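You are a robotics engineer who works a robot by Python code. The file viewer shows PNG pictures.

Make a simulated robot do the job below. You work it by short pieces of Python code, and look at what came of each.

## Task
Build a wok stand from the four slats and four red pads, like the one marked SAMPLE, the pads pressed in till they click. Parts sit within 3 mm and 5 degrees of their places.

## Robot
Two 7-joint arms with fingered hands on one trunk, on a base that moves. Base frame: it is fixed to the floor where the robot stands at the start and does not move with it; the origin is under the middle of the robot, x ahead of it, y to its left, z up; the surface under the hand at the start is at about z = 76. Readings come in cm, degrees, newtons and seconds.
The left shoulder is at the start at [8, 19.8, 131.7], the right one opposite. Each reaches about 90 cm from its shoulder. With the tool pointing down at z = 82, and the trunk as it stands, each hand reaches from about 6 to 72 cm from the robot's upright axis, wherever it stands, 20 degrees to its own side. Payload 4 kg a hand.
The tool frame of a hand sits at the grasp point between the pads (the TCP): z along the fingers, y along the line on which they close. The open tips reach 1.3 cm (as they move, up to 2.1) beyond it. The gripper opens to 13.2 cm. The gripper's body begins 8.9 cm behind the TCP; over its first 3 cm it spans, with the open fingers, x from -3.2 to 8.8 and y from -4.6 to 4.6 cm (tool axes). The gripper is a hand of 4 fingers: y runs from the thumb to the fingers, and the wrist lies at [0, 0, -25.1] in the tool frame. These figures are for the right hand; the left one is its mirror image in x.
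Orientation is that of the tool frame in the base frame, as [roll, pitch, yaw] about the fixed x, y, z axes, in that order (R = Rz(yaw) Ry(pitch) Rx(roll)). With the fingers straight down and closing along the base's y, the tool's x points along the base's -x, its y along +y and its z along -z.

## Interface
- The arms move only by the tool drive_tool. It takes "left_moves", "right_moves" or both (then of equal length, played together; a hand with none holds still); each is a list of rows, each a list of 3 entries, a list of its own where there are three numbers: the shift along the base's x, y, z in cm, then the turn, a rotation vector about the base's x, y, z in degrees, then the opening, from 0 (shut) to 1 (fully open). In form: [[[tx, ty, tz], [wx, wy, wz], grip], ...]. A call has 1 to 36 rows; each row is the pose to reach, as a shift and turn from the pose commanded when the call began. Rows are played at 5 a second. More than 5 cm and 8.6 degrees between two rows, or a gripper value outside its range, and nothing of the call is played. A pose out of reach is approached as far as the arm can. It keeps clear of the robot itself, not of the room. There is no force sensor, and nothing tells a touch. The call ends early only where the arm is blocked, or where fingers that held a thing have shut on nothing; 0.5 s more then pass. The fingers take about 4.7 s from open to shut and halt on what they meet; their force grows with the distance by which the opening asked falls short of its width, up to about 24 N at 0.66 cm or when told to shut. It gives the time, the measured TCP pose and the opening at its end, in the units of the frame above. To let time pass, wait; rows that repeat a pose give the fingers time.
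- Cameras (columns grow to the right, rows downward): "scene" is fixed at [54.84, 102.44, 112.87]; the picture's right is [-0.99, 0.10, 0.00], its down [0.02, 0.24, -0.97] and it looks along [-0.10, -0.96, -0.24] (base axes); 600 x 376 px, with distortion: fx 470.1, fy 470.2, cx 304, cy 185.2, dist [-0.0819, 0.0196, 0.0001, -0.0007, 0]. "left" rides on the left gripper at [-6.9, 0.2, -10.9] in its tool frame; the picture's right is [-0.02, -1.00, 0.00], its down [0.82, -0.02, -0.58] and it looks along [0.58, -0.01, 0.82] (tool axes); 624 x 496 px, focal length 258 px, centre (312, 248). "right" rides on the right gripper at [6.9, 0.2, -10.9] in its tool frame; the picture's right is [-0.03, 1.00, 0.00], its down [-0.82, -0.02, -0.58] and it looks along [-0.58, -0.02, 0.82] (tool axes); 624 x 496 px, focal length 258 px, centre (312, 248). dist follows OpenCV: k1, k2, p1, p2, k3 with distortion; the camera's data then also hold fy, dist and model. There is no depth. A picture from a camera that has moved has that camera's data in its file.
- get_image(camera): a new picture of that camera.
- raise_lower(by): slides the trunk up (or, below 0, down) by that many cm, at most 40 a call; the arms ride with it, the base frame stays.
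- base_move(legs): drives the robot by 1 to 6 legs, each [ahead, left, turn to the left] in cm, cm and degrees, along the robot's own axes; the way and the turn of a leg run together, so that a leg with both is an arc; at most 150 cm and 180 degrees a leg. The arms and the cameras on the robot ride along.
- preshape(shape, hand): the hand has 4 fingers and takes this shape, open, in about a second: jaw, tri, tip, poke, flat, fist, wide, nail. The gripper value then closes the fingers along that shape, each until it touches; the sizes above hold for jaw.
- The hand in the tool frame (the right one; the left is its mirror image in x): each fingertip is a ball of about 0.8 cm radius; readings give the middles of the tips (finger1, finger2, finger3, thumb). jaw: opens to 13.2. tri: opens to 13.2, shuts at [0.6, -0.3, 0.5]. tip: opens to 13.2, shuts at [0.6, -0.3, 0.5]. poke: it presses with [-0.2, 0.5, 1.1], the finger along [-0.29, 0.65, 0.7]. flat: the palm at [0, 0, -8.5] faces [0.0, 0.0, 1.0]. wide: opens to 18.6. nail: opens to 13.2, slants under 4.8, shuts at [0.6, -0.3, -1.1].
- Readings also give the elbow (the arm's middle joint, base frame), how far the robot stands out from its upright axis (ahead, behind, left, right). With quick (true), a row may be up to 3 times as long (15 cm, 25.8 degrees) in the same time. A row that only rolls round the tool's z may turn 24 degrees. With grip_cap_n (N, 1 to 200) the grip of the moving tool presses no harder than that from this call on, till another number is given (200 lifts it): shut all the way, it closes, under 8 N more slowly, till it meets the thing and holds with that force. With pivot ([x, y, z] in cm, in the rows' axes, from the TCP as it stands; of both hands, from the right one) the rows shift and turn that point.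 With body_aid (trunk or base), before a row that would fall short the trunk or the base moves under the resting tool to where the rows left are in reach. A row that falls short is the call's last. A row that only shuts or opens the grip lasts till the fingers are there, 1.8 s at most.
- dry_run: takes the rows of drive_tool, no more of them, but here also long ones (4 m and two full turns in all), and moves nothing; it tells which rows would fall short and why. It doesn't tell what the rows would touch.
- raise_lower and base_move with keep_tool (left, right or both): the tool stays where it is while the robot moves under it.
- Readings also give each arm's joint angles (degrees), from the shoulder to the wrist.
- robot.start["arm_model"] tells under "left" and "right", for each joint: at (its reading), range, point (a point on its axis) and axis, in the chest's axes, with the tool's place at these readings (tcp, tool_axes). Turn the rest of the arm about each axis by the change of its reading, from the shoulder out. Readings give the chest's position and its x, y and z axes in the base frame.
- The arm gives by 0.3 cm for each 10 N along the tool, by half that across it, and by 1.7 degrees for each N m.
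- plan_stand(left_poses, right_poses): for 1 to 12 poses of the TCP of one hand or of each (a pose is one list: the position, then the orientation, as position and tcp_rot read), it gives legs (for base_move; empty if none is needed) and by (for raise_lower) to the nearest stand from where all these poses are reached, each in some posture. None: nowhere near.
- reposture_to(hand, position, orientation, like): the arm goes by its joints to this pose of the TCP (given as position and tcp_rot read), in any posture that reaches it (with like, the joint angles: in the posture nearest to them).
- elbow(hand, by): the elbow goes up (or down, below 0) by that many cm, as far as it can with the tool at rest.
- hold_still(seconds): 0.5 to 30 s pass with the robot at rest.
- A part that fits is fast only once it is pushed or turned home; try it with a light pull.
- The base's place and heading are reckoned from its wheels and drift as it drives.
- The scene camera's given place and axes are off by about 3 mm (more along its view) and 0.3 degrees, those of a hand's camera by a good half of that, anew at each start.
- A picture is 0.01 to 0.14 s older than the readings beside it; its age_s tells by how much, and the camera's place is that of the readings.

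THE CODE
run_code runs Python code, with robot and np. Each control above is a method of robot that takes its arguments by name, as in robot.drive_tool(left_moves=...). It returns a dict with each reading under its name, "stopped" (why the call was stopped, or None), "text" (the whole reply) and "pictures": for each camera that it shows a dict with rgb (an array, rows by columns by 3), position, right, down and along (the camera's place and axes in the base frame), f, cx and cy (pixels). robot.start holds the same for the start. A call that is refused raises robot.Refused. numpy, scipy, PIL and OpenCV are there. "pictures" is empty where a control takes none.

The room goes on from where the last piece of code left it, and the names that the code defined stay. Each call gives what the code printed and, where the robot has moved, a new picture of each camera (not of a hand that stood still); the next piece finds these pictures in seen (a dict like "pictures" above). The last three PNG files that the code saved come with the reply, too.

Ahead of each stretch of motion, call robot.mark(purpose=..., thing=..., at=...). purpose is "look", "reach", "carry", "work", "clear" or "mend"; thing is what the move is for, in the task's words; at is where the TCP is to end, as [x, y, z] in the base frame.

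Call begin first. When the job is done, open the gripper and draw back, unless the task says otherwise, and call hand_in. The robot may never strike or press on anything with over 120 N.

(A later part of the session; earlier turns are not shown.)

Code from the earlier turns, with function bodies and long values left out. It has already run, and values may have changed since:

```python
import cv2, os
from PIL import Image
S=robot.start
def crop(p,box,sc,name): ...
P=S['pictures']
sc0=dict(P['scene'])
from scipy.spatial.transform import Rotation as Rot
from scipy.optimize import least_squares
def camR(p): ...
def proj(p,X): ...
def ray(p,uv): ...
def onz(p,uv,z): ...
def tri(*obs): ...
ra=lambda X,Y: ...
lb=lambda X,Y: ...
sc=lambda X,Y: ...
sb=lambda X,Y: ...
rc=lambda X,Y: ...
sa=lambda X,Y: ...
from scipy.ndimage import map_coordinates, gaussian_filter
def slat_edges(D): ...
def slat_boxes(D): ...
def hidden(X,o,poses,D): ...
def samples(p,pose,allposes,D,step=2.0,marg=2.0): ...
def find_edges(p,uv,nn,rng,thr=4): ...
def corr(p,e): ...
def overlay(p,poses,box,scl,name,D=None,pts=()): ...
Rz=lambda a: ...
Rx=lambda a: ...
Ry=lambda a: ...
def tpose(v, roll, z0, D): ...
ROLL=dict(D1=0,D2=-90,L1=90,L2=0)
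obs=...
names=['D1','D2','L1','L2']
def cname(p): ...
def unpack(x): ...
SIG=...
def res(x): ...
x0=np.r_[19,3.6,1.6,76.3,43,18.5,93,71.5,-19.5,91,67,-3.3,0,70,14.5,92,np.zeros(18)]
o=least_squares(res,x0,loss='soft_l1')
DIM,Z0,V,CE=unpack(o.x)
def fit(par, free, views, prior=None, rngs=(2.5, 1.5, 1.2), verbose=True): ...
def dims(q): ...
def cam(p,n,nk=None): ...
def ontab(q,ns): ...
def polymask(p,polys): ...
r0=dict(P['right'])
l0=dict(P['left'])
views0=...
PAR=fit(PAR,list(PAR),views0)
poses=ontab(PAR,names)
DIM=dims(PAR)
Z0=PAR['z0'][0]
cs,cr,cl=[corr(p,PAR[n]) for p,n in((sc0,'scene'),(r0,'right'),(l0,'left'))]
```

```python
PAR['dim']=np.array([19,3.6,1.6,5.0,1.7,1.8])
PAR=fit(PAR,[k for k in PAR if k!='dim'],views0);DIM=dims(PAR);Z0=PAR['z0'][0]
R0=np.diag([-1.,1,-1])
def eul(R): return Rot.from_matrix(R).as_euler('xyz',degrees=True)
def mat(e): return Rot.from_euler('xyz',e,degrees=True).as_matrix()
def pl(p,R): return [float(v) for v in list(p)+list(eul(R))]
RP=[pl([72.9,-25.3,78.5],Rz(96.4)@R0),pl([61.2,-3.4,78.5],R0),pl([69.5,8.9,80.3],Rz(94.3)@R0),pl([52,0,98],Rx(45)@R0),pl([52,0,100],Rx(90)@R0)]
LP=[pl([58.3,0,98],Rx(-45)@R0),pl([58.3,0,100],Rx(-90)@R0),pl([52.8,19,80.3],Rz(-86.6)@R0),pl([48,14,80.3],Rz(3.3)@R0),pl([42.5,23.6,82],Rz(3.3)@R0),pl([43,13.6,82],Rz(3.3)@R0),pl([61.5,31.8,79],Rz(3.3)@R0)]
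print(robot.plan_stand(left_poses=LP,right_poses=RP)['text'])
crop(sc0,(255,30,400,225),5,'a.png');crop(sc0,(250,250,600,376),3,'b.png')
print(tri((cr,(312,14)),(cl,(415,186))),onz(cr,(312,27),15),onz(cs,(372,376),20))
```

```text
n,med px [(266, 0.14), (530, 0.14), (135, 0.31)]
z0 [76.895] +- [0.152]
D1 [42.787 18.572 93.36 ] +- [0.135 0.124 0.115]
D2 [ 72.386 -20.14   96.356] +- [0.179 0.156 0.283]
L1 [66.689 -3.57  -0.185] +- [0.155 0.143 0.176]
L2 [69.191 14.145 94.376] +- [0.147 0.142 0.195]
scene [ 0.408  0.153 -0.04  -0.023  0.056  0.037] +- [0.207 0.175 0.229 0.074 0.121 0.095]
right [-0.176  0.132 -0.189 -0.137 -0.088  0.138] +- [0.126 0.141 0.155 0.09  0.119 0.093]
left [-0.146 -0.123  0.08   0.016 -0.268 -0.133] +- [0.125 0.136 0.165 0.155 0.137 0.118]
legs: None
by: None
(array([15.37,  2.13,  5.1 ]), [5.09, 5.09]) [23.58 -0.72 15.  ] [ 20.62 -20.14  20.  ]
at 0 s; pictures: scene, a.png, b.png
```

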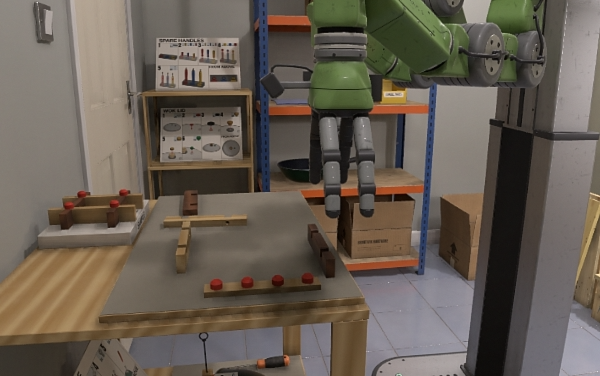

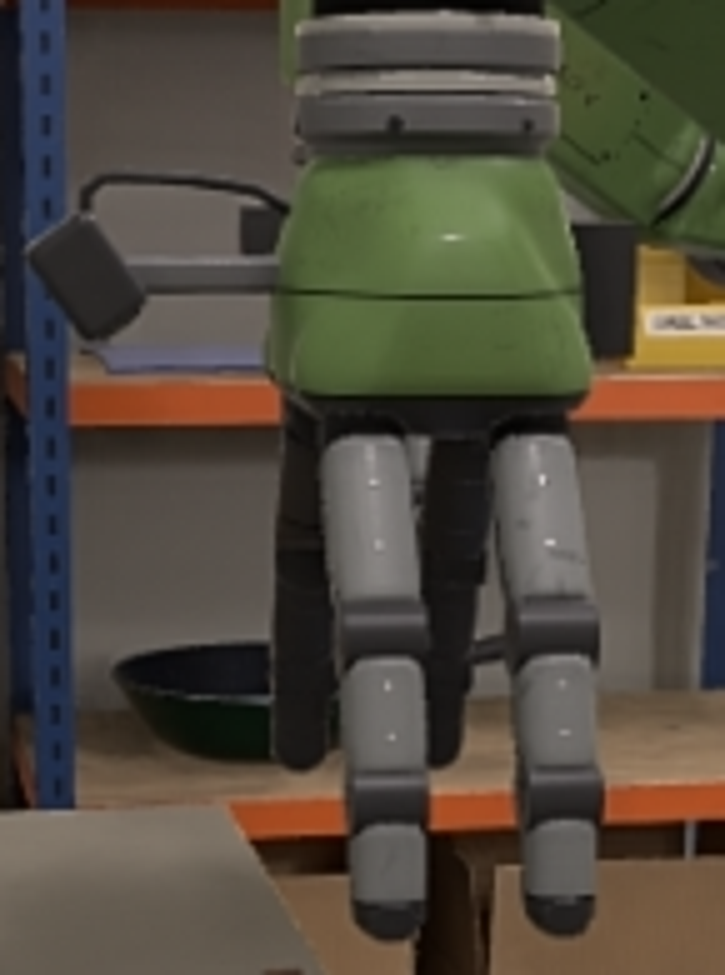

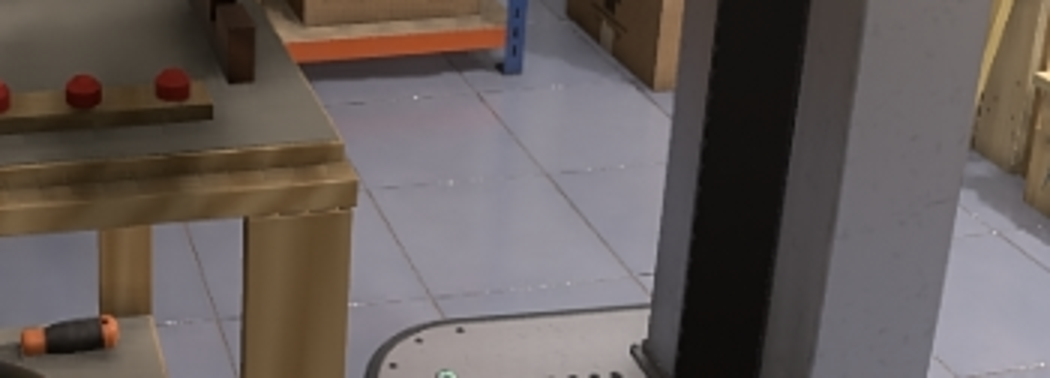

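```python
AM=S['arm_model']
def rodr(a,t):
    K=np.array([[0,-a[2],a[1]],[a[2],0,-a[0]],[-a[1],a[0],0]]);return np.eye(3)+np.sin(t)*K+(1-np.cos(t))*K@K
AMn={h:dict(at=np.array(m['at']),pt=np.array(m['point']),ax=np.array(m['axis'])/np.linalg.norm(m['axis'],axis=1)[:,None],tcp=np.array(m['tcp']),R=Rot.from_matrix(np.array(m['tool_axes']).T).as_matrix(),lo=np.array(m['range'])[:,0],hi=np.array(m['range'])[:,1]) for h,m in AM.items()}
def fk(h,q,ch):
    m=AMn[h];R=np.eye(3);t=np.array(ch,float);ps=[];ax=[]
    for i in range(7):
        ps.append(R@m['pt'][i]+t);ax.append(R@m['ax'][i])
        Ri=rodr(m['ax'][i],np.radians(q[i]-m['at'][i]));t=t+R@(m['pt'][i]-Ri@m['pt'][i]);R=R@Ri
    p=R@m['tcp']+t;ps=np.array(ps);ax=np.array(ax)
    return p,R@m['R'],np.r_[np.cross(ax,p-ps).T,20*ax.T],ps
def ik(h,p,R,q,ch,it=60,cen=0.0):
    m=AMn[h];q=np.array(q,float);mid=(m['lo']+m['hi'])/2;hw=(m['hi']-m['lo'])/2
    for k in range(it):
        pp,RR,J,_=fk(h,q,ch);e=np.r_[p-pp,20*Rot.from_matrix(R@RR.T).as_rotvec()]
        if np.linalg.norm(e)<.02 and (cen==0 or k>it*.7): break
        w=np.ones(7)
        for _ in range(3):
            Jw=J*w;Jp=Jw.T@np.linalg.inv(Jw@Jw.T+1.0*np.eye(6));dq=np.degrees(Jp@e)
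            if cen and k<it*.7: dq+=w*((np.eye(7)-Jp@Jw)@(-cen*((q-mid)/hw)**5))
            bad=((q<=m['lo'])&(dq<0))|((q>=m['hi'])&(dq>0))
            if not bad.any():break
            w[bad]=0
        dq*=min(1,15/max(1e-9,np.abs(dq).max()));q=np.clip(q+dq,m['lo'],m['hi'])
    return q,np.linalg.norm(e)
rng_=np.random.default_rng(0)
def allik(h,p,R,ch,n=12):
    m=AMn[h];out={}
    for i in range(n):
        q0=m['at'].copy();q0[4:]=rng_.uniform(-150,150,3);q0[1:4]=[10,60,60]
        q,e=ik(h,np.array(p),R,q0,ch,cen=20)
        if e<.1:
            mg=min((q-m['lo']).min(),(m['hi']-q).min());k=(q[5]>0)
            if k not in out or mg>out[k][0]: out[k]=(round(mg),q.round())
    return list(out.values())
for ch in([8,0,128],[8,0,118]):
    print(ch)
    for h,L_ in(('right',RP),('left',LP)):
        for x in L_: print(h,np.round(x),allik(h,x[:3],mat(x[3:]),ch,8))
```

```text
[8, 0, 128]
right [ 73. -25.  78. 180.   0. -84.] [(15, array([   5.,   46.,    2.,   41.,   35., -108., -157.])), (19, array([  5.,  46.,   2.,  41., 145., 108., -46.]))]
right [ 61.  -3.  78. 180.   0. 180.] [(27, array([-20.,  11.,  33.,  55., 137., 124.,  67.])), (43, array([ -20.,    9.,   39.,   49.,   42., -121.,  -28.]))]
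right [ 70.   9.  80. 180.   0. -86.] []
right [ 52.   0.  98. 135.   0. 180.] [(0, array([ -3.,  -1.,  30., 103., 164., 157.,  56.])), (18, array([  -3.,  -27.,   77.,   67.,   98., -136.,  -17.]))]
right [  52.    0.  100.   90.    0. -180.] [(34, array([   8.,   -5.,   19.,   90., -130.,  121.,   63.])), (31, array([   8.,  -21.,   53.,   65.,  133., -122.,  -41.]))]
left [  58.    0.   98. -135.    0. -180.] [(9, array([  -2.,  -16.,   86.,   38.,   91., -126.,  150.])), (0, array([  -3.,   30.,  -11.,  112.,  164.,  157., -125.]))]
left [ 58.   0. 100. -90.   0. 180.] [(35, array([   7.,   11.,   10.,   82., -129.,  120., -119.])), (29, array([   7.,  -11.,   66.,   33.,  131., -120.,  129.]))]
left [ 53.  19.  80. 180.   0.  93.] [(21, array([  -1.,  -29.,   74.,   55.,   43., -124.,   47.])), (26, array([ -1., -17.,  48.,  77., 128., 138., 132.]))]
left [  48.   14.   80. -180.    0. -177.] [(17, array([ -10.,  -41.,   78.,   62.,   43., -123.,  146.])), (28, array([ -10.,  -35.,   67.,   71.,  133.,  130., -124.]))]
left [  42.   24.   82. -180.    0. -177.] [(16, array([   8.,  -50.,   72.,   83.,   48., -132.,  133.])), (18, array([   8.,  -48.,   69.,   85.,  130.,  134., -145.]))]
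left [  43.   14.   82. -180.    0. -177.] [(21, array([ -12.,  -45.,   66.,   86.,  129.,  136., -125.])), (15, array([ -13.,  -51.,   77.,   78.,   46., -129.,  152.]))]
left [  62.   32.   79. -180.    0. -177.] [(30, array([  15.,    1.,   60.,   32.,   37., -114.,  116.])), (22, array([  15.,    1.,   57.,   36.,  142.,  116., -140.]))]
[8, 0, 118]
right [ 73. -25.  78. 180.   0. -84.] [(27, array([   5.,   38.,   23.,   42.,   47., -130., -145.])), (31, array([  5.,  37.,  26.,  40., 133., 129., -58.]))]
right [ 61.  -3.  78. 180.   0. 180.] [(22, array([ -20.,    2.,   73.,   28.,   46., -129.,  -24.])), (9, array([-20.,  14.,  37.,  65., 114., 155.,  44.]))]
right [ 70.   9.  80. 180.   0. -86.] [(28, array([-28.,  55.,   6.,  39., 136., 125., -20.])), (31, array([ -28.,   53.,   12.,   33.,   42., -123., -114.]))]
right [ 52.   0.  98. 135.   0. 180.] [(6, array([  -3.,  -23.,   89.,   63.,  115., -153.,    6.]))]
right [  52.    0.  100.   90.    0. -180.] [(29, array([   8.,  -18.,   53.,   80.,  135., -121.,  -24.])), (37, array([   8.,  -10.,   37.,   92., -127.,  120.,   79.]))]
left [  58.    0.   98. -135.    0. -180.] [(0, array([  -2.,    1.,   68.,   62.,  164.,  157., -125.])), (0, array([  -2.,  -10.,   95.,   34.,  102., -140.,  167.]))]
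left [ 58.   0. 100. -90.   0. 180.] [(19, array([   7.,  -14.,   76.,   41.,  133., -120.,  144.])), (37, array([   7.,   14.,   12.,   94., -127.,  119., -101.]))]
left [ 53.  19.  80. 180.   0.  93.] [(8, array([  -1.,  -31.,   87.,   56.,   59., -146.,   63.]))]
left [  48.   14.   80. -180.    0. -177.] [(2, array([ -10.,  -45.,   93.,   63.,   58., -145.,  161.])), (6, array([ -10.,  -43.,   89.,   67.,  119.,  149., -138.]))]
left [  42.   24.   82. -180.    0. -177.] [(1, array([   8.,  -60.,   94.,   81.,   64., -153.,  149.])), (1, array([   9.,  -60.,   94.,   81.,  116.,  153., -160.]))]
left [  43.   14.   82. -180.    0. -177.] [(0, array([ -12.,  -59.,   95.,   78.,   63., -152.,  169.])), (3, array([ -12.,  -57.,   92.,   80.,  114.,  155., -140.]))]
left [  62.   32.   79. -180.    0. -177.] [(17, array([  15.,   -1.,   78.,   27.,   47., -129.,  125.]))]
at 0 s; pictures: none, as the robot has not moved
```

```python
Y=Rz(-10)
RP=[pl([73,-25.5,78.5],Rz(96.4)@R0),pl([61.2,-3.4,78.5],R0),pl([69.5,8.9,80.3],Rz(94.3)@R0),pl([52,5,91],Y@Rx(45)@R0),pl([52,6,98],Y@Rx(90)@R0)]
LP=[pl([58.3,4,91],Y@Rx(-45)@R0),pl([58.3,5,98],Y@Rx(-90)@R0),pl([52.8,19,80.3],Rz(-86.6)@R0),pl([48,14,80.3],Rz(3.3)@R0),pl([42.5,23.6,82],Rz(3.3)@R0),pl([43,13.6,82],Rz(3.3)@R0),pl([43,13.6,87],Rz(3.3)@R0),pl([61.5,31.8,79],Rz(3.3)@R0)]
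for ch in([8,5,127],[7,5,125]):
    print(ch)
    for h,L_ in(('right',RP),('left',LP)):
        for x in L_: print(h,np.round(x),[s for s in allik(h,x[:3],mat(x[3:]),ch,10) if s[1][5]<0])
print(robot.plan_stand(left_poses=LP,right_poses=RP)['text'])
from scipy.interpolate import BSpline
ST=S
def cur(h): return np.array(ST[h+'_position'],float),mat(ST[h+'_tcp_rot'])
GR=dict(left=1.0,right=1.0)
def path(h,wps,blend=3.0):
    # wps: list of (p,R,grip); rounded polyline, dense
    p,R=cur(h);W=[(p,R,GR[h])]+[(np.array(a,float),b,c) for a,b,c in wps];Ps=[];Qs=[];Gs=[]
    for (p0,Ra,g0),(p1,Rb,g1) in zip(W,W[1:]):
        rv=Rot.from_matrix(Rb@Ra.T).as_rotvec();ln=max(np.linalg.norm(p1-p0),np.degrees(np.linalg.norm(rv))*.56,.1)
        for f in np.arange(int(np.ceil(ln/.05)))/np.ceil(ln/.05):
            Ps.append(p0+(p1-p0)*f);Qs.append(Rot.from_matrix(Rot.from_rotvec(rv*f).as_matrix()@Ra).as_quat());Gs.append(g0+(g1-g0)*f)
    Ps.append(W[-1][0]);Qs.append(Rot.from_matrix(W[-1][1]).as_quat());Gs.append(W[-1][2])
    for i in range(1,len(Qs)):
        if Qs[i]@Qs[i-1]<0:Qs[i]=-Qs[i]
    A=np.c_[Ps,Qs,Gs];k=max(1,int(blend/.05))
    if len(wps)>1:
        A=np.r_[[A[0]]*k,A,[A[-1]]*k];A=np.stack([np.convolve(A[:,j],np.ones(k)/k,'valid') for j in range(8)],1)
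    Rs=Rot.from_quat(A[:,3:7]);ds=np.maximum(np.linalg.norm(np.diff(A[:,:3],axis=0),axis=1),np.degrees((Rs[1:]*Rs[:-1].inv()).magnitude())*.56)
    return A,np.r_[0,np.cumsum(ds+1e-7)]
def rows_for(plans,v=4.4,n=None,blend=3.0):
    PA={h:path(h,w,blend) for h,w in plans.items()};ln=max(s[-1] for A,s in PA.values())
    prof=lambda n:np.minimum(1,np.minimum(np.arange(1,n+1)/2.5,np.arange(n,0,-1)/3.5))
    if n is None:
        n=2
        while prof(n).sum()*v<ln:n+=1
    f=np.cumsum(prof(n))/prof(n).sum();out={}
    for h,(A,s) in PA.items():
        p,R=cur(h);B=np.stack([np.interp(f*s[-1],s,A[:,j]) for j in range(8)],1)
        out[h+'_moves']=[[(b[:3]-p).round(3).tolist(),np.degrees((Rot.from_quat(b[3:7])*Rot.from_matrix(R).inv()).as_rotvec()).round(3).tolist(),float(np.clip(round(b[7],3),0,1))] for b in B]
    return out
def show(r,hs=('left','right')):
    print('t',r['time'],'stopped',r['stopped'],'chest',r['chest position'])
    for h in hs: print(h,r[h+'_position'],r[h+'_tcp_rot'],'open',r[h+'_opening'],'q',r[h+'_joint angles'])
def drive(**kw):
    global ST
    r=robot.drive_tool(**kw);ST=r
    hs=[h for h in GR if h+'_moves' in kw]
    for h in hs: GR[h]=kw[h+'_moves'][-1][2]
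    show(r,hs)
    if r['stopped'] or not r['text'].startswith('time'): print(r['text'].split('time:')[0])
    return r
def go(v=4.4,n=None,blend=3.0,dry=False,cap=None,**plans):
    kw=rows_for(plans,v,n,blend)
    if dry: print(len(list(kw.values())[0]),'rows:',robot.dry_run(**kw)['text']);return
    if cap: kw['grip_cap_n']=cap
    return drive(**kw)
def grip(h,g,cap=None,n=1):
    kw={h+'_moves':[[[0,0,0],[0,0,0],g]]*n}
    if cap: kw['grip_cap_n']=cap
    return drive(**kw)
def snap(c,n=5):
    ps=[robot.get_image(camera=c)['pictures'][c] for i in range(n)]
    p=dict(ps[-1]);p['rgb']=np.mean([q['rgb'] for q in ps],0).round().astype(np.uint8);return p
```

```text
[8, 5, 127]
right [ 73. -26.  78. 180.   0. -84.] []
right [ 61.  -3.  78. 180.   0. 180.] [(36, array([ -14.,    0.,   57.,   38.,   40., -118.,  -36.]))]
right [ 70.   9.  80. 180.   0. -86.] [(33, array([ -24.,   48.,    7.,   35.,   35., -110., -125.]))]
right [ 52.   5.  91. 135.   0. 170.] [(31, array([  -4.,  -31.,   64.,   79.,   84., -119.,  -24.]))]
right [ 52.   6.  98.  90.   0. 170.] [(41, array([   7.,  -16.,   24.,   94.,  123., -105.,  -44.]))]
left [  58.    4.   91. -135.    0.  170.] [(19, array([  -4.,   -7.,   76.,   30.,   90., -125.,  136.]))]
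left [ 58.   5.  98. -90.   0. 170.] [(22, array([   6.,    3.,   56.,   24.,  138., -135.,  134.]))]
left [ 53.  19.  80. 180.   0.  93.] [(20, array([  -9.,  -28.,   75.,   54.,   44., -125.,   56.]))]
left [  48.   14.   80. -180.    0. -177.] [(13, array([ -18.,  -40.,   82.,   57.,   43., -123.,  154.]))]
left [  42.   24.   82. -180.    0. -177.] [(13, array([  -2.,  -53.,   75.,   83.,   49., -133.,  144.]))]
left [  43.   14.   82. -180.    0. -177.] [(10, array([ -22.,  -51.,   82.,   72.,   47., -129.,  162.]))]
left [  43.   14.   87. -180.    0. -177.] [(3, array([ -22.,  -54.,   90.,   73.,   54., -140.,  169.]))]
left [  62.   32.   79. -180.    0. -177.] [(31, array([   9.,   -3.,   64.,   34.,   39., -116.,  123.]))]
[7, 5, 125]
right [ 73. -26.  78. 180.   0. -84.] [(11, array([  10.,   52.,   -0.,   39.,   35., -110., -161.]))]
right [ 61.  -3.  78. 180.   0. 180.] [(39, array([ -14.,    3.,   55.,   41.,   42., -123.,  -34.]))]
right [ 70.   9.  80. 180.   0. -86.] [(32, array([ -23.,   51.,    6.,   34.,   36., -111., -125.]))]
right [ 52.   5.  91. 135.   0. 170.] [(27, array([  -4.,  -30.,   68.,   76.,   85., -121.,  -22.]))]
right [ 52.   6.  98.  90.   0. 170.] [(42, array([   7.,  -14.,   26.,   94.,  122., -105.,  -41.]))]
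left [  58.    4.   91. -135.    0.  170.] [(17, array([  -4.,   -4.,   78.,   25.,   90., -126.,  137.]))]
left [ 58.   5.  98. -90.   0. 170.] [(22, array([   6.,    5.,   57.,   24.,  139., -135.,  136.]))]
left [ 53.  19.  80. 180.   0.  93.] [(18, array([  -8.,  -26.,   77.,   52.,   46., -129.,   58.]))]
left [  48.   14.   80. -180.    0. -177.] [(11, array([ -18.,  -38.,   84.,   56.,   45., -127.,  156.]))]
left [  42.   24.   82. -180.    0. -177.] [(13, array([  -2.,  -53.,   80.,   80.,   52., -137.,  147.]))]
left [  43.   14.   82. -180.    0. -177.] [(8, array([ -21.,  -50.,   85.,   70.,   49., -133.,  164.]))]
left [  43.   14.   87. -180.    0. -177.] [(0, array([ -21.,  -53.,   94.,   69.,   57., -144.,  172.]))]
left [  62.   32.   79. -180.    0. -177.] [(27, array([   9.,   -1.,   67.,   29.,   39., -117.,  124.]))]
legs: None
by: None
at 0 s; pictures: scene
```

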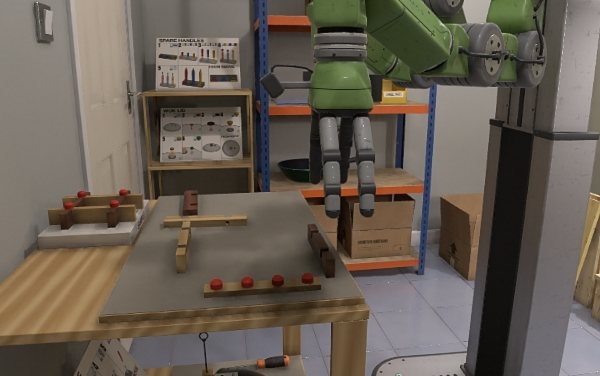

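```python
def ps_(**k):
    r=robot.plan_stand(**k);return r['legs'],r['by']
for x in RP: print('R',np.round(x),ps_(right_poses=[x]))
for x in LP: print('L',np.round(x),ps_(left_poses=[x]))
print(ps_(right_poses=RP),ps_(left_poses=LP))
print(ps_(right_poses=RP[3:5],left_poses=LP[:2]))
print(ps_(right_poses=RP[:3],left_poses=LP[2:5]))
```

```text
R [ 73. -26.  78. 180.   0. -84.] ([[7.5, 0.0, 0.0], [0.0, 0.0, 30.0]], -20.0)
R [ 61.  -3.  78. 180.   0. 180.] ([[7.5, 0.0, 0.0]], -10.0)
R [ 70.   9.  80. 180.   0. -86.] ([[7.5, 7.5, 0.0], [0.0, 0.0, 30.0]], -10.0)
R [ 52.   5.  91. 135.   0. 170.] ([], 0.0)
R [ 52.   6.  98.  90.   0. 170.] ([], 0.0)
L [  58.    4.   91. -135.    0.  170.] ([[7.5, 0.0, 0.0]], 0.0)
L [ 58.   5.  98. -90.   0. 170.] ([[7.5, 0.0, 0.0]], -20.0)
L [ 53.  19.  80. 180.   0.  93.] ([], 0.0)
L [  48.   14.   80. -180.    0. -177.] ([], 0.0)
L [  42.   24.   82. -180.    0. -177.] ([], 0.0)
L [  43.   14.   82. -180.    0. -177.] ([], 0.0)
L [  43.   14.   87. -180.    0. -177.] ([], 0.0)
L [  62.   32.   79. -180.    0. -177.] ([[7.5, 0.0, 0.0]], -10.0)
([[7.5, 0.0, 0.0], [0.0, 0.0, 30.0]], -10.0) ([[7.5, 7.5, 0.0], [0.0, 0.0, -15.0]], 0.0)
([[7.5, 0.0, 0.0]], -20.0)
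([[7.5, -15.0, 0.0], [0.0, 0.0, 30.0]], -20.0)
at 0 s; pictures: scene
```

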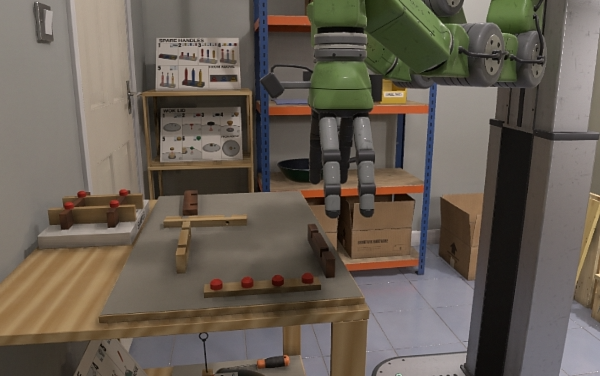

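```python
robot.mark(purpose='reach',thing='dark slat lying flat',at=[73,-25.5,78.6])
ST=robot.base_move(legs=[[9,2,0]]);show(ST);print(ST['robot x, y, heading'])
r1=snap('right');l1=snap('left')
ST=robot.raise_lower(by=-6);show(ST)
r2=snap('right');l2=snap('left')
```

```text
t 1.8 stopped None chest [9.58, 2.31, 131.65]
left [54.25, 50.66, 98.85] [-179.9, -0.1, 179.9] open 13.17 q [38.1, -0.2, 79.3, 34.4, 61.8, -150.0, 113.7]
right [48.2, 0.76, 98.81] [-179.8, 0.0, -180.0] open 13.18 q [-31.0, -34.1, 95.4, 56.8, 74.1, -163.9, 15.1]
[9.18, 1.82, 0.1]
t 3.1 stopped None chest [9.16, 2.14, 126.0]
left [53.91, 50.6, 92.86] [-180.0, -0.1, 179.9] open 13.17 q [38.0, 0.0, 78.4, 35.2, 61.8, -150.0, 113.8]
right [48.07, 0.81, 92.9] [-179.8, 0.0, -180.0] open 13.18 q [-31.0, -33.6, 94.5, 57.2, 73.9, -163.7, 15.0]
at 3 s; pictures: scene, right, left
```

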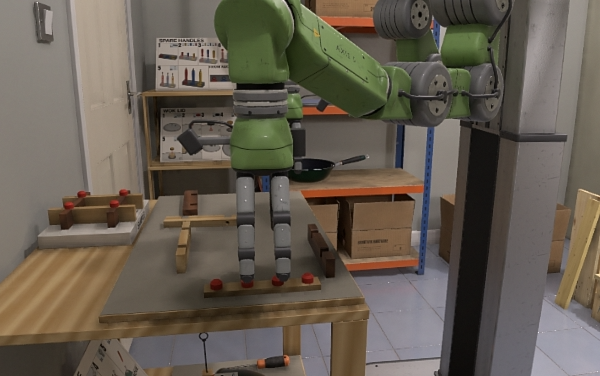

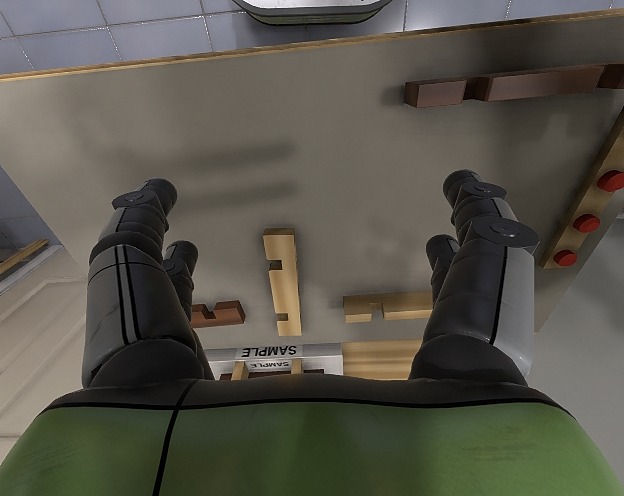

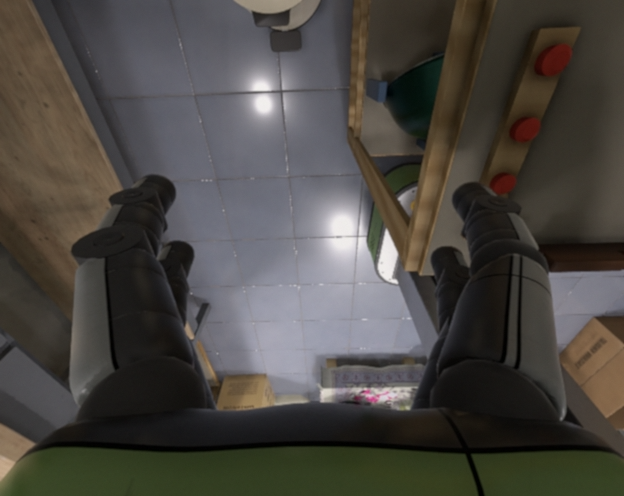

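```python
def drifted(p,d):
    q=dict(p);R=Rz(d[2]);q['position']=R@p['position']+np.array([d[0],d[1],0])
    for k in('right','down','along'):q[k]=R@p[k]
    return q
def camo(p,n,nk=None): return lambda q:drifted(corr(p,q[n]+(q[nk] if nk else 0)),q['drift'])
SIG['drift']=np.array([.3,.3,.3]);PAR['drift']=np.zeros(3)
r1['mask']=r2['mask']=r0['mask']
for l in(l1,l2): polymask(l,[[(450,178),(495,178),(552,250),(568,420),(425,420),(428,245)]])
for k in('r0','r1','r2','l0','l1','l2'):PAR['n_'+k]=np.zeros(6)
A4=lambda q:ontab(q,names);A1=lambda q:ontab(q,['D1'])
views=[(camo(sc0,'scene'),A4,.5,4),(camo(r0,'right','n_r0'),A4,.4,4),(camo(l0,'left','n_l0'),A1,.6,1),(cam(r1,'right','n_r1'),A4,.4,4),(cam(r2,'right','n_r2'),A4,.4,4),(cam(l1,'left','n_l1'),A1,.6,1),(cam(l2,'left','n_l2'),A1,.6,1)]
PAR=fit(PAR,[k for k in PAR if k!='dim'],views,rngs=(3.5,2,1.2));Z0=PAR['z0'][0]
overlay(views[4][0](PAR),A4(PAR),(180,50,624,380),2.5,'a.png')
def Apose(n,off,z):
    R,c=ontab(PAR,[n])[0];p=c+R[:,0]*off;p[2]=z;return p,Rz(PAR[n][2])@R0
p,R=Apose('D2',-5.4,Z0+1.6);print(p)
go(right=[(p+[0,0,7],R,.5),(p,R,.5)],dry=True)
```

```text
n,med px [(266, 0.14), (530, 0.15), (134, 0.31), (647, 0.19), (621, 0.19), (79, 0.34), (76, 0.29)]
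z0 [76.825] +- [0.149]
D1 [42.682 18.53  93.289] +- [0.138 0.128 0.127]
D2 [ 72.268 -20.232  96.219] +- [0.17  0.145 0.243]
L1 [66.584 -3.656 -0.225] +- [0.15  0.137 0.144]
L2 [69.13  14.068 94.288] +- [0.142 0.138 0.177]
scene [ 0.398  0.161 -0.187 -0.047  0.067  0.036] +- [0.204 0.17  0.189 0.072 0.118 0.092]
right [-0.203  0.135 -0.175 -0.051 -0.033  0.108] +- [0.127 0.14  0.153 0.07  0.098 0.099]
left [-0.156 -0.113  0.085  0.023 -0.286 -0.072] +- [0.127 0.136 0.165 0.149 0.136 0.12 ]
drift [-0.117  0.012 -0.077] +- [0.044 0.085 0.088]
[ 72.85 -25.6   78.42]
16 rows: every row is in reach
right fingertips at the last pose, as now bent (base frame): [[65.5, -28.3, 78.0], [65.1, -24.8, 78.0], [79.8, -23.2, 77.9], [80.2, -26.7, 77.9]]
at 3 s; pictures: scene, a.png
```

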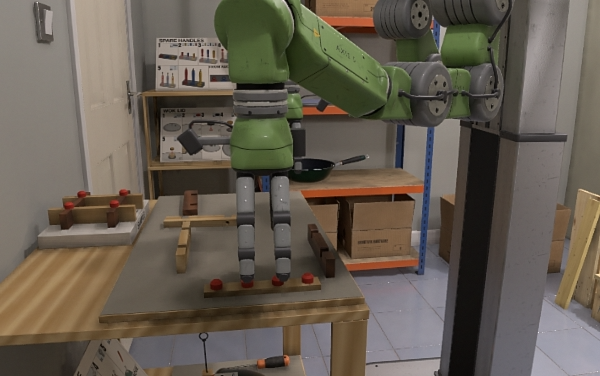

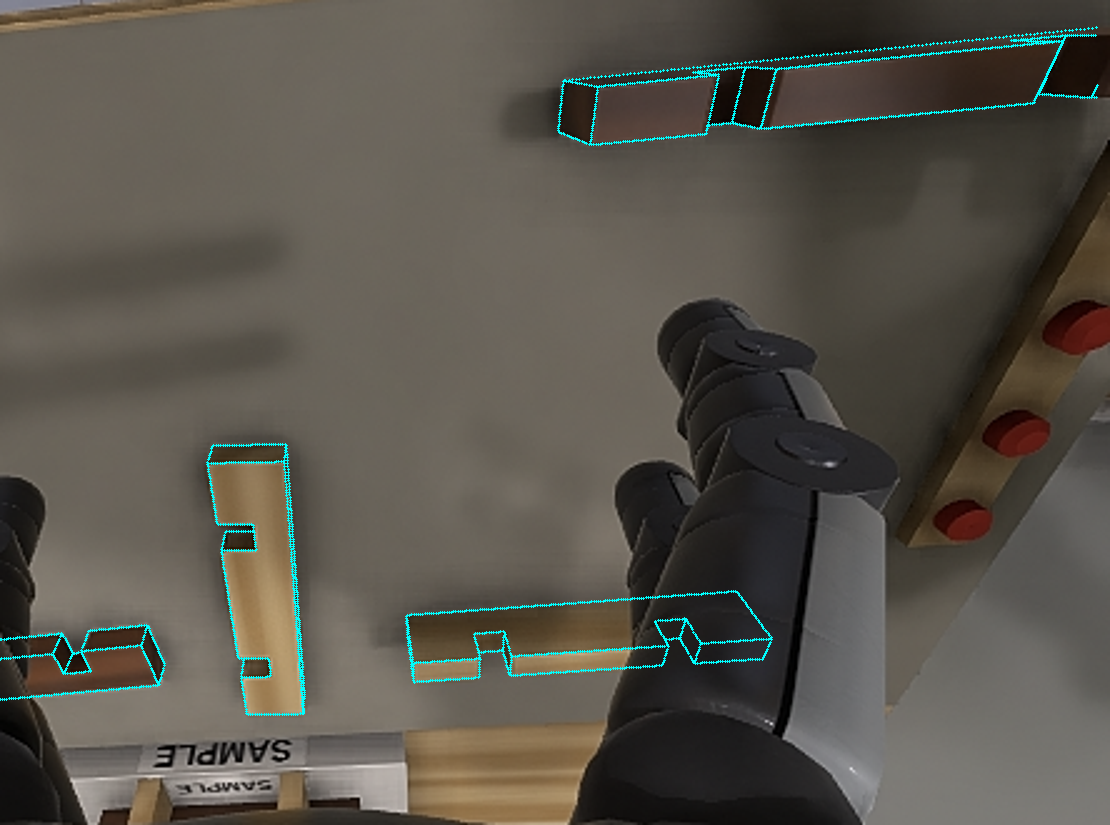

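```python
robot.mark(purpose='reach',thing='dark slat lying flat',at=p.tolist())
go(right=[(p+[0,0,5],R,.42)],left=[([55,25,93],Rz(-5)@R0,.42)])
print(ST['right_fingertips'])
r3=snap('right');l3=snap('left')
```

```text
t 7.3 stopped None chest [9.49, 1.83, 125.28]
left [55.06, 24.86, 93.08] [-179.9, 0.3, 175.2] open 5.56 q [4.7, -28.9, 96.6, 49.4, 69.5, -158.8, 150.0]
right [72.8, -25.84, 83.6] [179.7, 0.3, -83.8] open 5.55 q [8.3, 33.6, 25.8, 42.6, 46.0, -128.1, -148.7]
[[1.85, 3.66, 0.48], [-1.76, 3.56, 0.48], [-1.85, -3.59, 0.47], [1.83, -3.6, 0.47]]
at 7 s; pictures: scene, right, left
```

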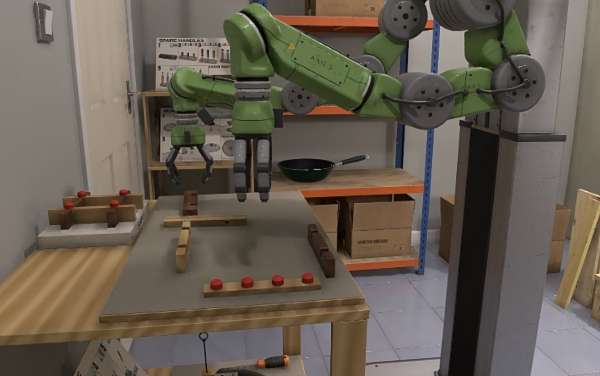

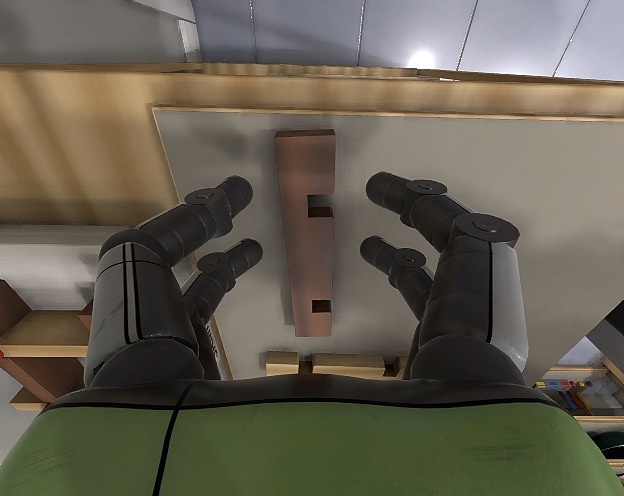

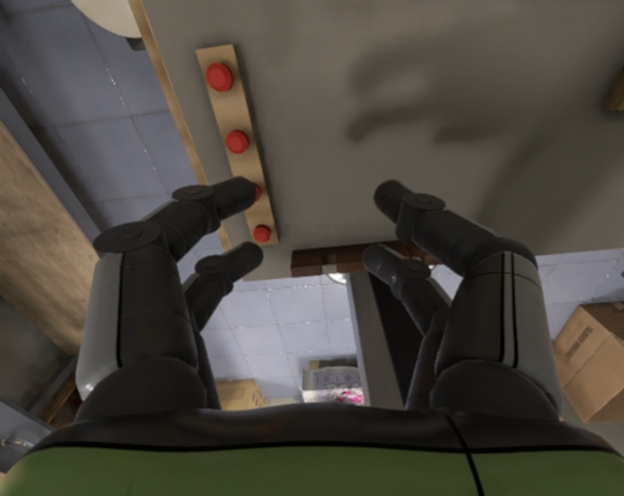

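```python
def automask(p,dil=4):
    im=gaussian_filter(p['rgb'].astype(float),(1,1,0));r,g,b=im[...,0],im[...,1],im[...,2]
    m=((r-b)<0.06*r+1)&(r<85)|(g>r+5)
    m=cv2.morphologyEx(m.astype(np.uint8),cv2.MORPH_OPEN,np.ones((5,5),np.uint8))
    p['mask']=cv2.dilate(m,np.ones((2*dil+1,2*dil+1),np.uint8))>0;return p
automask(r3);automask(l3);r3['mask'][378:]=True
def addview(p,h,k,pf,nf):
    PAR['n_'+k]=np.zeros(6);views.append((cam(p,h,'n_'+k),pf,.4 if h=='right' else .6,nf))
addview(r3,'right','r3',A4,4);addview(l3,'left','l3',A4,4)
PAR=fit(PAR,[k for k in PAR if k!='dim'],views,rngs=(4,2,1.2));Z0=PAR['z0'][0]
print({k:v for k,v in PAR.items() if k.startswith('n_')})
overlay(views[-2][0](PAR),A4(PAR),(200,110,430,390),4,'a.png')
overlay(views[-1][0](PAR),A4(PAR),(180,30,624,290),2.5,'b.png')
```

```text
n,med px [(267, 0.16), (529, 0.15), (136, 0.33), (645, 0.2), (624, 0.2), (77, 0.37), (76, 0.4), (175, 0.45), (154, 0.32)]
z0 [76.9] +- [0.142]
D1 [42.704 18.765 93.299] +- [0.049 0.057 0.101]
D2 [ 72.262 -20.008  95.721] +- [0.047 0.041 0.137]
L1 [66.616 -3.429 -0.258] +- [0.038 0.037 0.12 ]
L2 [69.165 14.304 94.294] +- [0.051 0.036 0.159]
scene [ 0.366  0.127 -0.44  -0.05   0.089  0.035] +- [0.182 0.165 0.15  0.071 0.1   0.09 ]
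right [ 0.019  0.201 -0.249 -0.098 -0.027  0.065] +- [0.064 0.088 0.118 0.063 0.077 0.082]
left [-0.273 -0.158  0.241  0.018 -0.161 -0.013] +- [0.075 0.106 0.13  0.13  0.106 0.084]
drift [-0.115  0.061 -0.093] +- [0.042 0.076 0.077]
{'n_r0': array([-0.01, -0.01,  0.01, -0.  , -0.05,  0.04]), 'n_r1': array([ 0.01,  0.01,  0.03, -0.01, -0.02,  0.03]), 'n_r2': array([-0.  , -0.01, -0.01,  0.12,  0.05,  0.06]), 'n_l0': array([-0.01, -0.01, -0.  ,  0.03, -0.03, -0.07]), 'n_l1': array([-0.  ,  0.  ,  0.  , -0.01, -0.02,  0.01]), 'n_l2': array([-0.  ,  0.01,  0.  , -0.05, -0.02,  0.05]), 'n_r3': array([ 0.01,  0.02, -0.03, -0.13,  0.02, -0.11]), 'n_l3': array([ 0.01, -0.01,  0.  ,  0.03,  0.04, -0.  ])}
at 7 s; pictures: a.png, b.png
```

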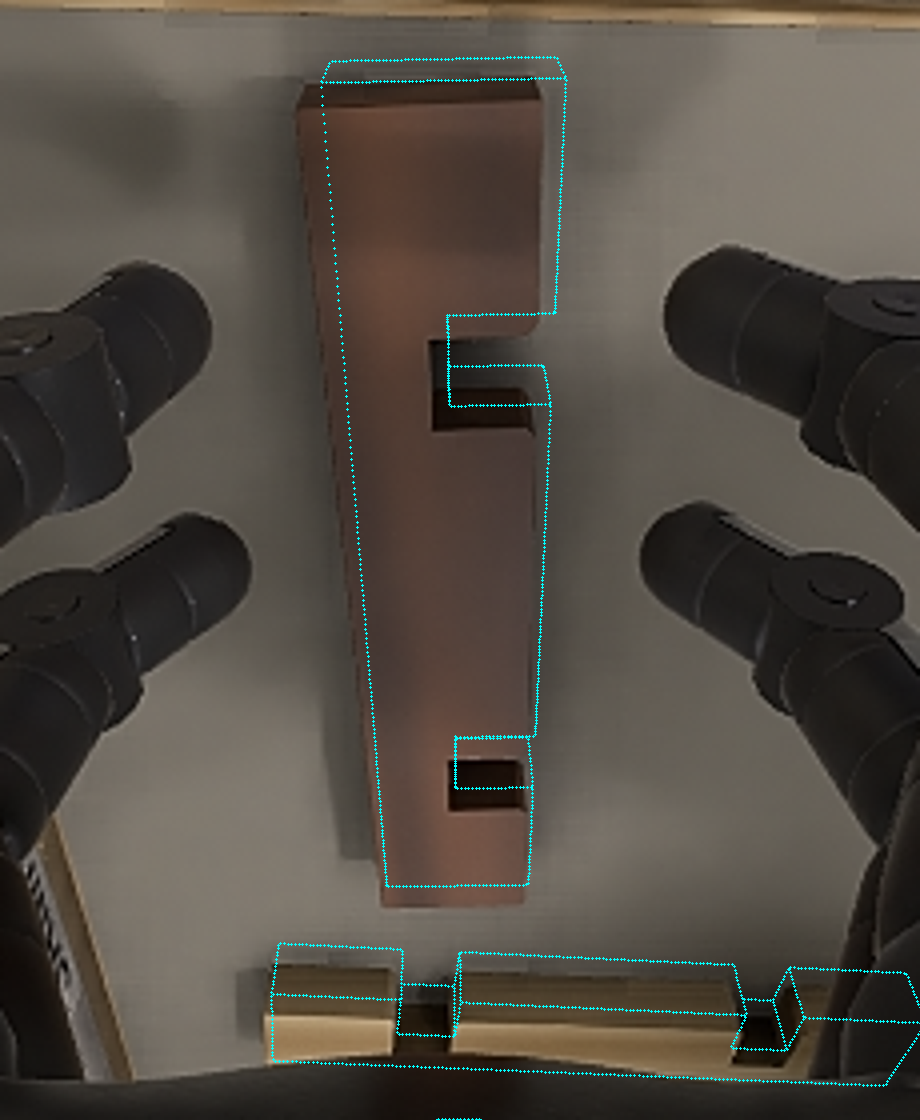

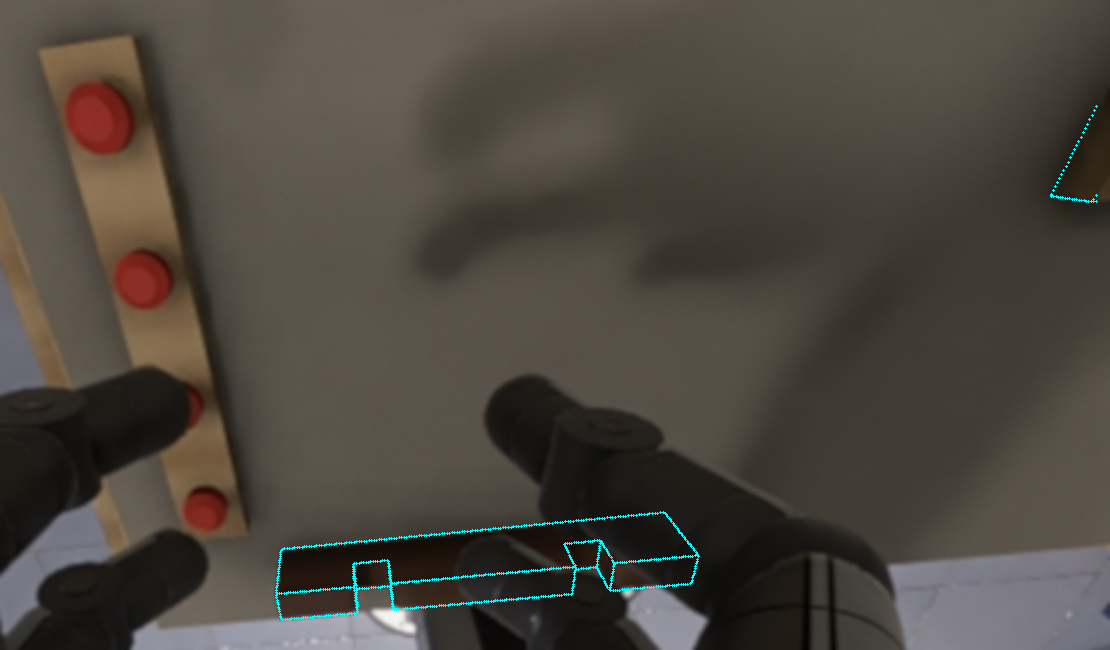

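```python
def intool(p,h,st):
    t=np.array(st[h+'_position']);R=mat(st[h+'_tcp_rot']);q=dict(p);q['position']=R.T@(p['position']-t)
    for k in('right','down','along'):q[k]=R.T@p[k]
    return q
def sil(p,c,r,ang):
    o=p['position'];d=c-o;D=np.linalg.norm(d);d/=D;a=np.cross(p['down'],d);a/=np.linalg.norm(a);b=np.cross(d,a)
    rr=r*np.sqrt(1-(r/D)**2);return c-d*r*r/D+rr*(np.cos(ang)[:,None]*a+np.sin(ang)[:,None]*b)
def tipfit(h,items,name):
    x=np.r_[np.zeros(6),.8]
    for rg in(7,3,2):
        M=[]
        for p,c,ang in items:
            q=corr(p,x[:6]);uv=proj(q,sil(q,c,x[6],ang));nn=uv-proj(q,c);nn/=np.linalg.norm(nn,axis=1)[:,None]
            pp=dict(p);pp['mask']=None;s=find_edges(pp,uv,nn,rg,6);ok=~np.isnan(s);M.append((p,c,ang[ok],uv[ok]+s[ok,None]*nn[ok],nn[ok]))
        def tr(e,rad,M=M):
            return np.concatenate([((proj(corr(p,e),sil(corr(p,e),c,rad,a))-uv)*nn).sum(1) for p,c,a,uv,nn in M if len(a)])
        o=least_squares(lambda x:np.r_[tr(x[:6],x[6])/.7,x[:6]/SIG[h],(x[6]-.8)/.02],x,loss='soft_l1');x=o.x
    print(h,np.round(x,3).tolist(),np.median(np.abs(tr(x[:6],x[6]))))
    p=items[0][0];q=corr(p,x[:6]);overlay(q,[],(190,150,440,290),4.5,name,pts=np.concatenate([sil(q,c,x[6],a) for pp,c,a in items if pp is p]))
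    return x,tr
def tipitems(p,h,st,lo=-85,hi=35):
    q=intool(p,h,st);y=st[h+'_opening']/2+.8;out=[]
    for cx_ in(1.8,-1.8):
        for cy_ in(y,-y):
            c=np.array([cx_,cy_,.5]);a=np.radians(np.linspace(lo,hi,10))
            out.append((q,c,a if proj(q,c)[0,0]<312 else np.pi-a))
    return out
ST3=ST
xr,trr=tipfit('right',tipitems(r3,'right',ST)+tipitems(r0,'right',S,-100,0),'a.png')
xl,trl=tipfit('left',tipitems(l3,'left',ST)+tipitems(l0,'left',S,-100,0),'b.png')
print({k:v for k,v in intool(r3,'right',ST).items() if k in('position','right','down','along')})
```

```text
right [0.646, 0.322, -0.326, 0.126, -1.959, -0.33, 0.798] 0.5234105405779578
left [-0.725, -0.046, 0.2, -0.04, 1.974, 0.428, 0.818] 0.7726267959050109
{'position': array([  6.84,   0.08, -10.93]), 'right': array([-0.03,  1.  , -0.  ]), 'down': array([-0.82, -0.02, -0.58]), 'along': array([-0.58, -0.01,  0.82])}
at 7 s; pictures: a.png, b.png
```

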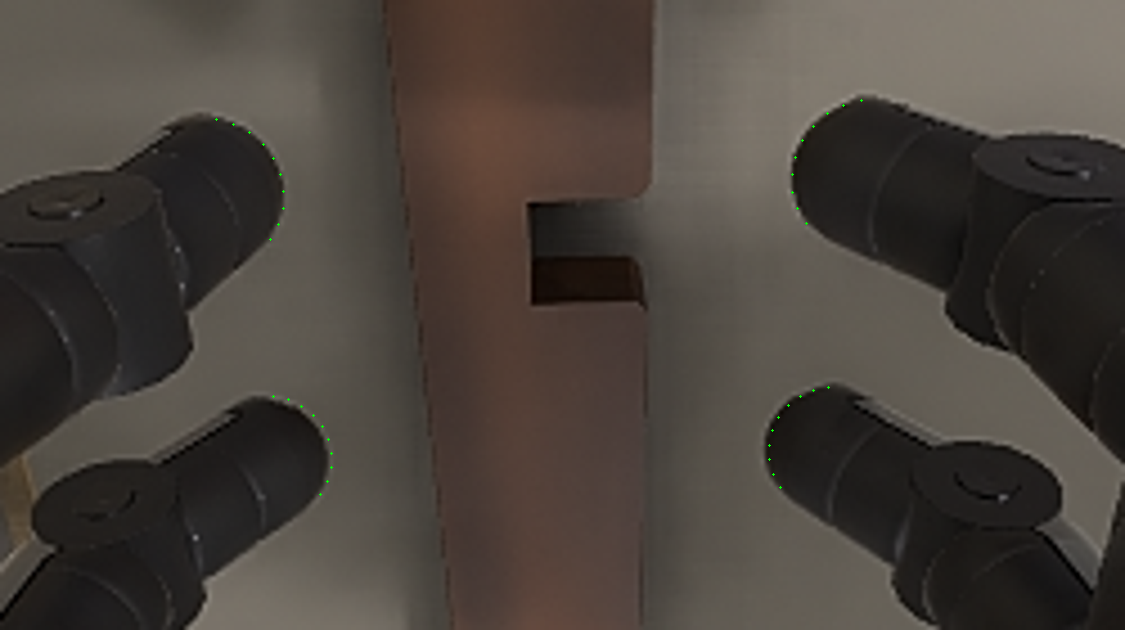

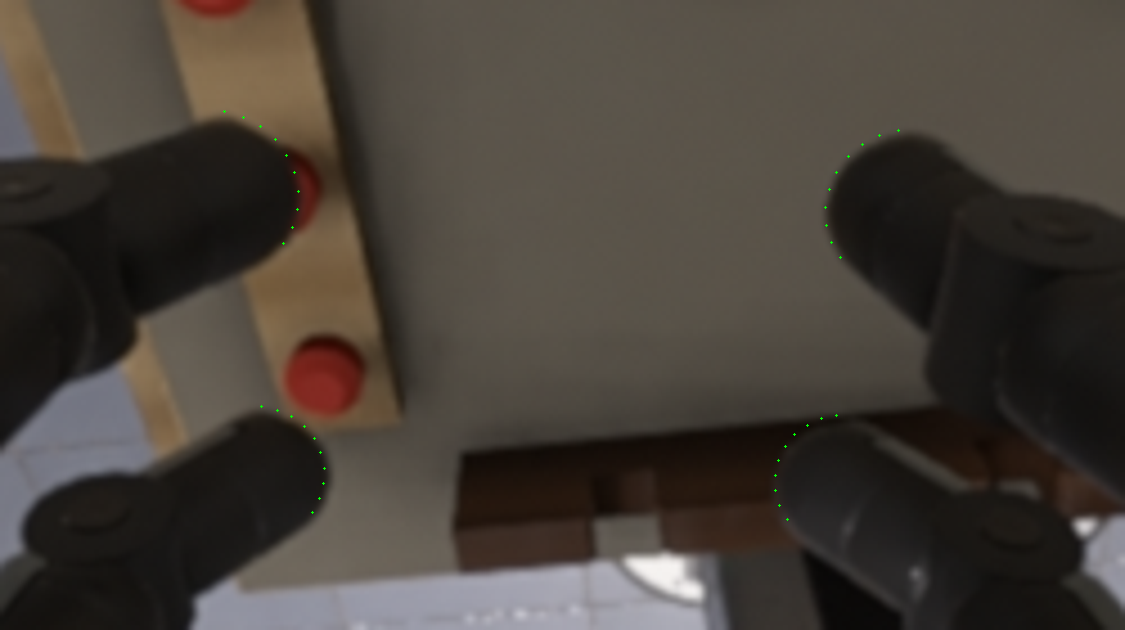

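```python
def tipshow(p,h,st,e,name):
    it=tipitems(p,h,st);q=corr(it[0][0],e)
    overlay(q,[],(120,160,500,290),3.5,name,pts=np.concatenate([sil(q,c,.8,np.linspace(0,6.28,40)) for pp,c,a in it]));return np.array(Image.open(name))
Image.fromarray(np.vstack([tipshow(r3,'right',ST,np.zeros(6),'a.png'),tipshow(r0,'right',S,np.zeros(6),'a.png')])).save('a.png')
Image.fromarray(np.vstack([tipshow(l3,'left',ST,np.zeros(6),'b.png'),tipshow(l0,'left',S,np.zeros(6),'b.png')])).save('b.png')
for p_,h,st in((r0,'right',S),(r3,'right',ST),(l0,'left',S),(l3,'left',ST)):
    print({k:np.round(v,4).tolist() for k,v in intool(p_,h,st).items() if k in('position','right','down','along')})
```

```text
{'position': [6.8095, 0.2528, -10.9105], 'right': [-0.0254, 0.9997, -0.0017], 'down': [-0.8161, -0.0217, -0.5775], 'along': [-0.5774, -0.0133, 0.8164]}
{'position': [6.8405, 0.0823, -10.9257], 'right': [-0.0254, 0.9997, -0.0003], 'down': [-0.8166, -0.021, -0.5768], 'along': [-0.5765, -0.0144, 0.817]}
{'position': [-6.96, 0.15, -10.93], 'right': [-0.0242, -0.9997, 0.0011], 'down': [0.8152, -0.0203, -0.5788], 'along': [0.5787, -0.0131, 0.8155]}
{'position': [-6.8231, -0.043, -10.9444], 'right': [-0.0233, -0.9997, 0.0038], 'down': [0.8158, -0.0212, -0.578], 'along': [0.5779, -0.0104, 0.816]}
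at 7 s; pictures: a.png, b.png
```

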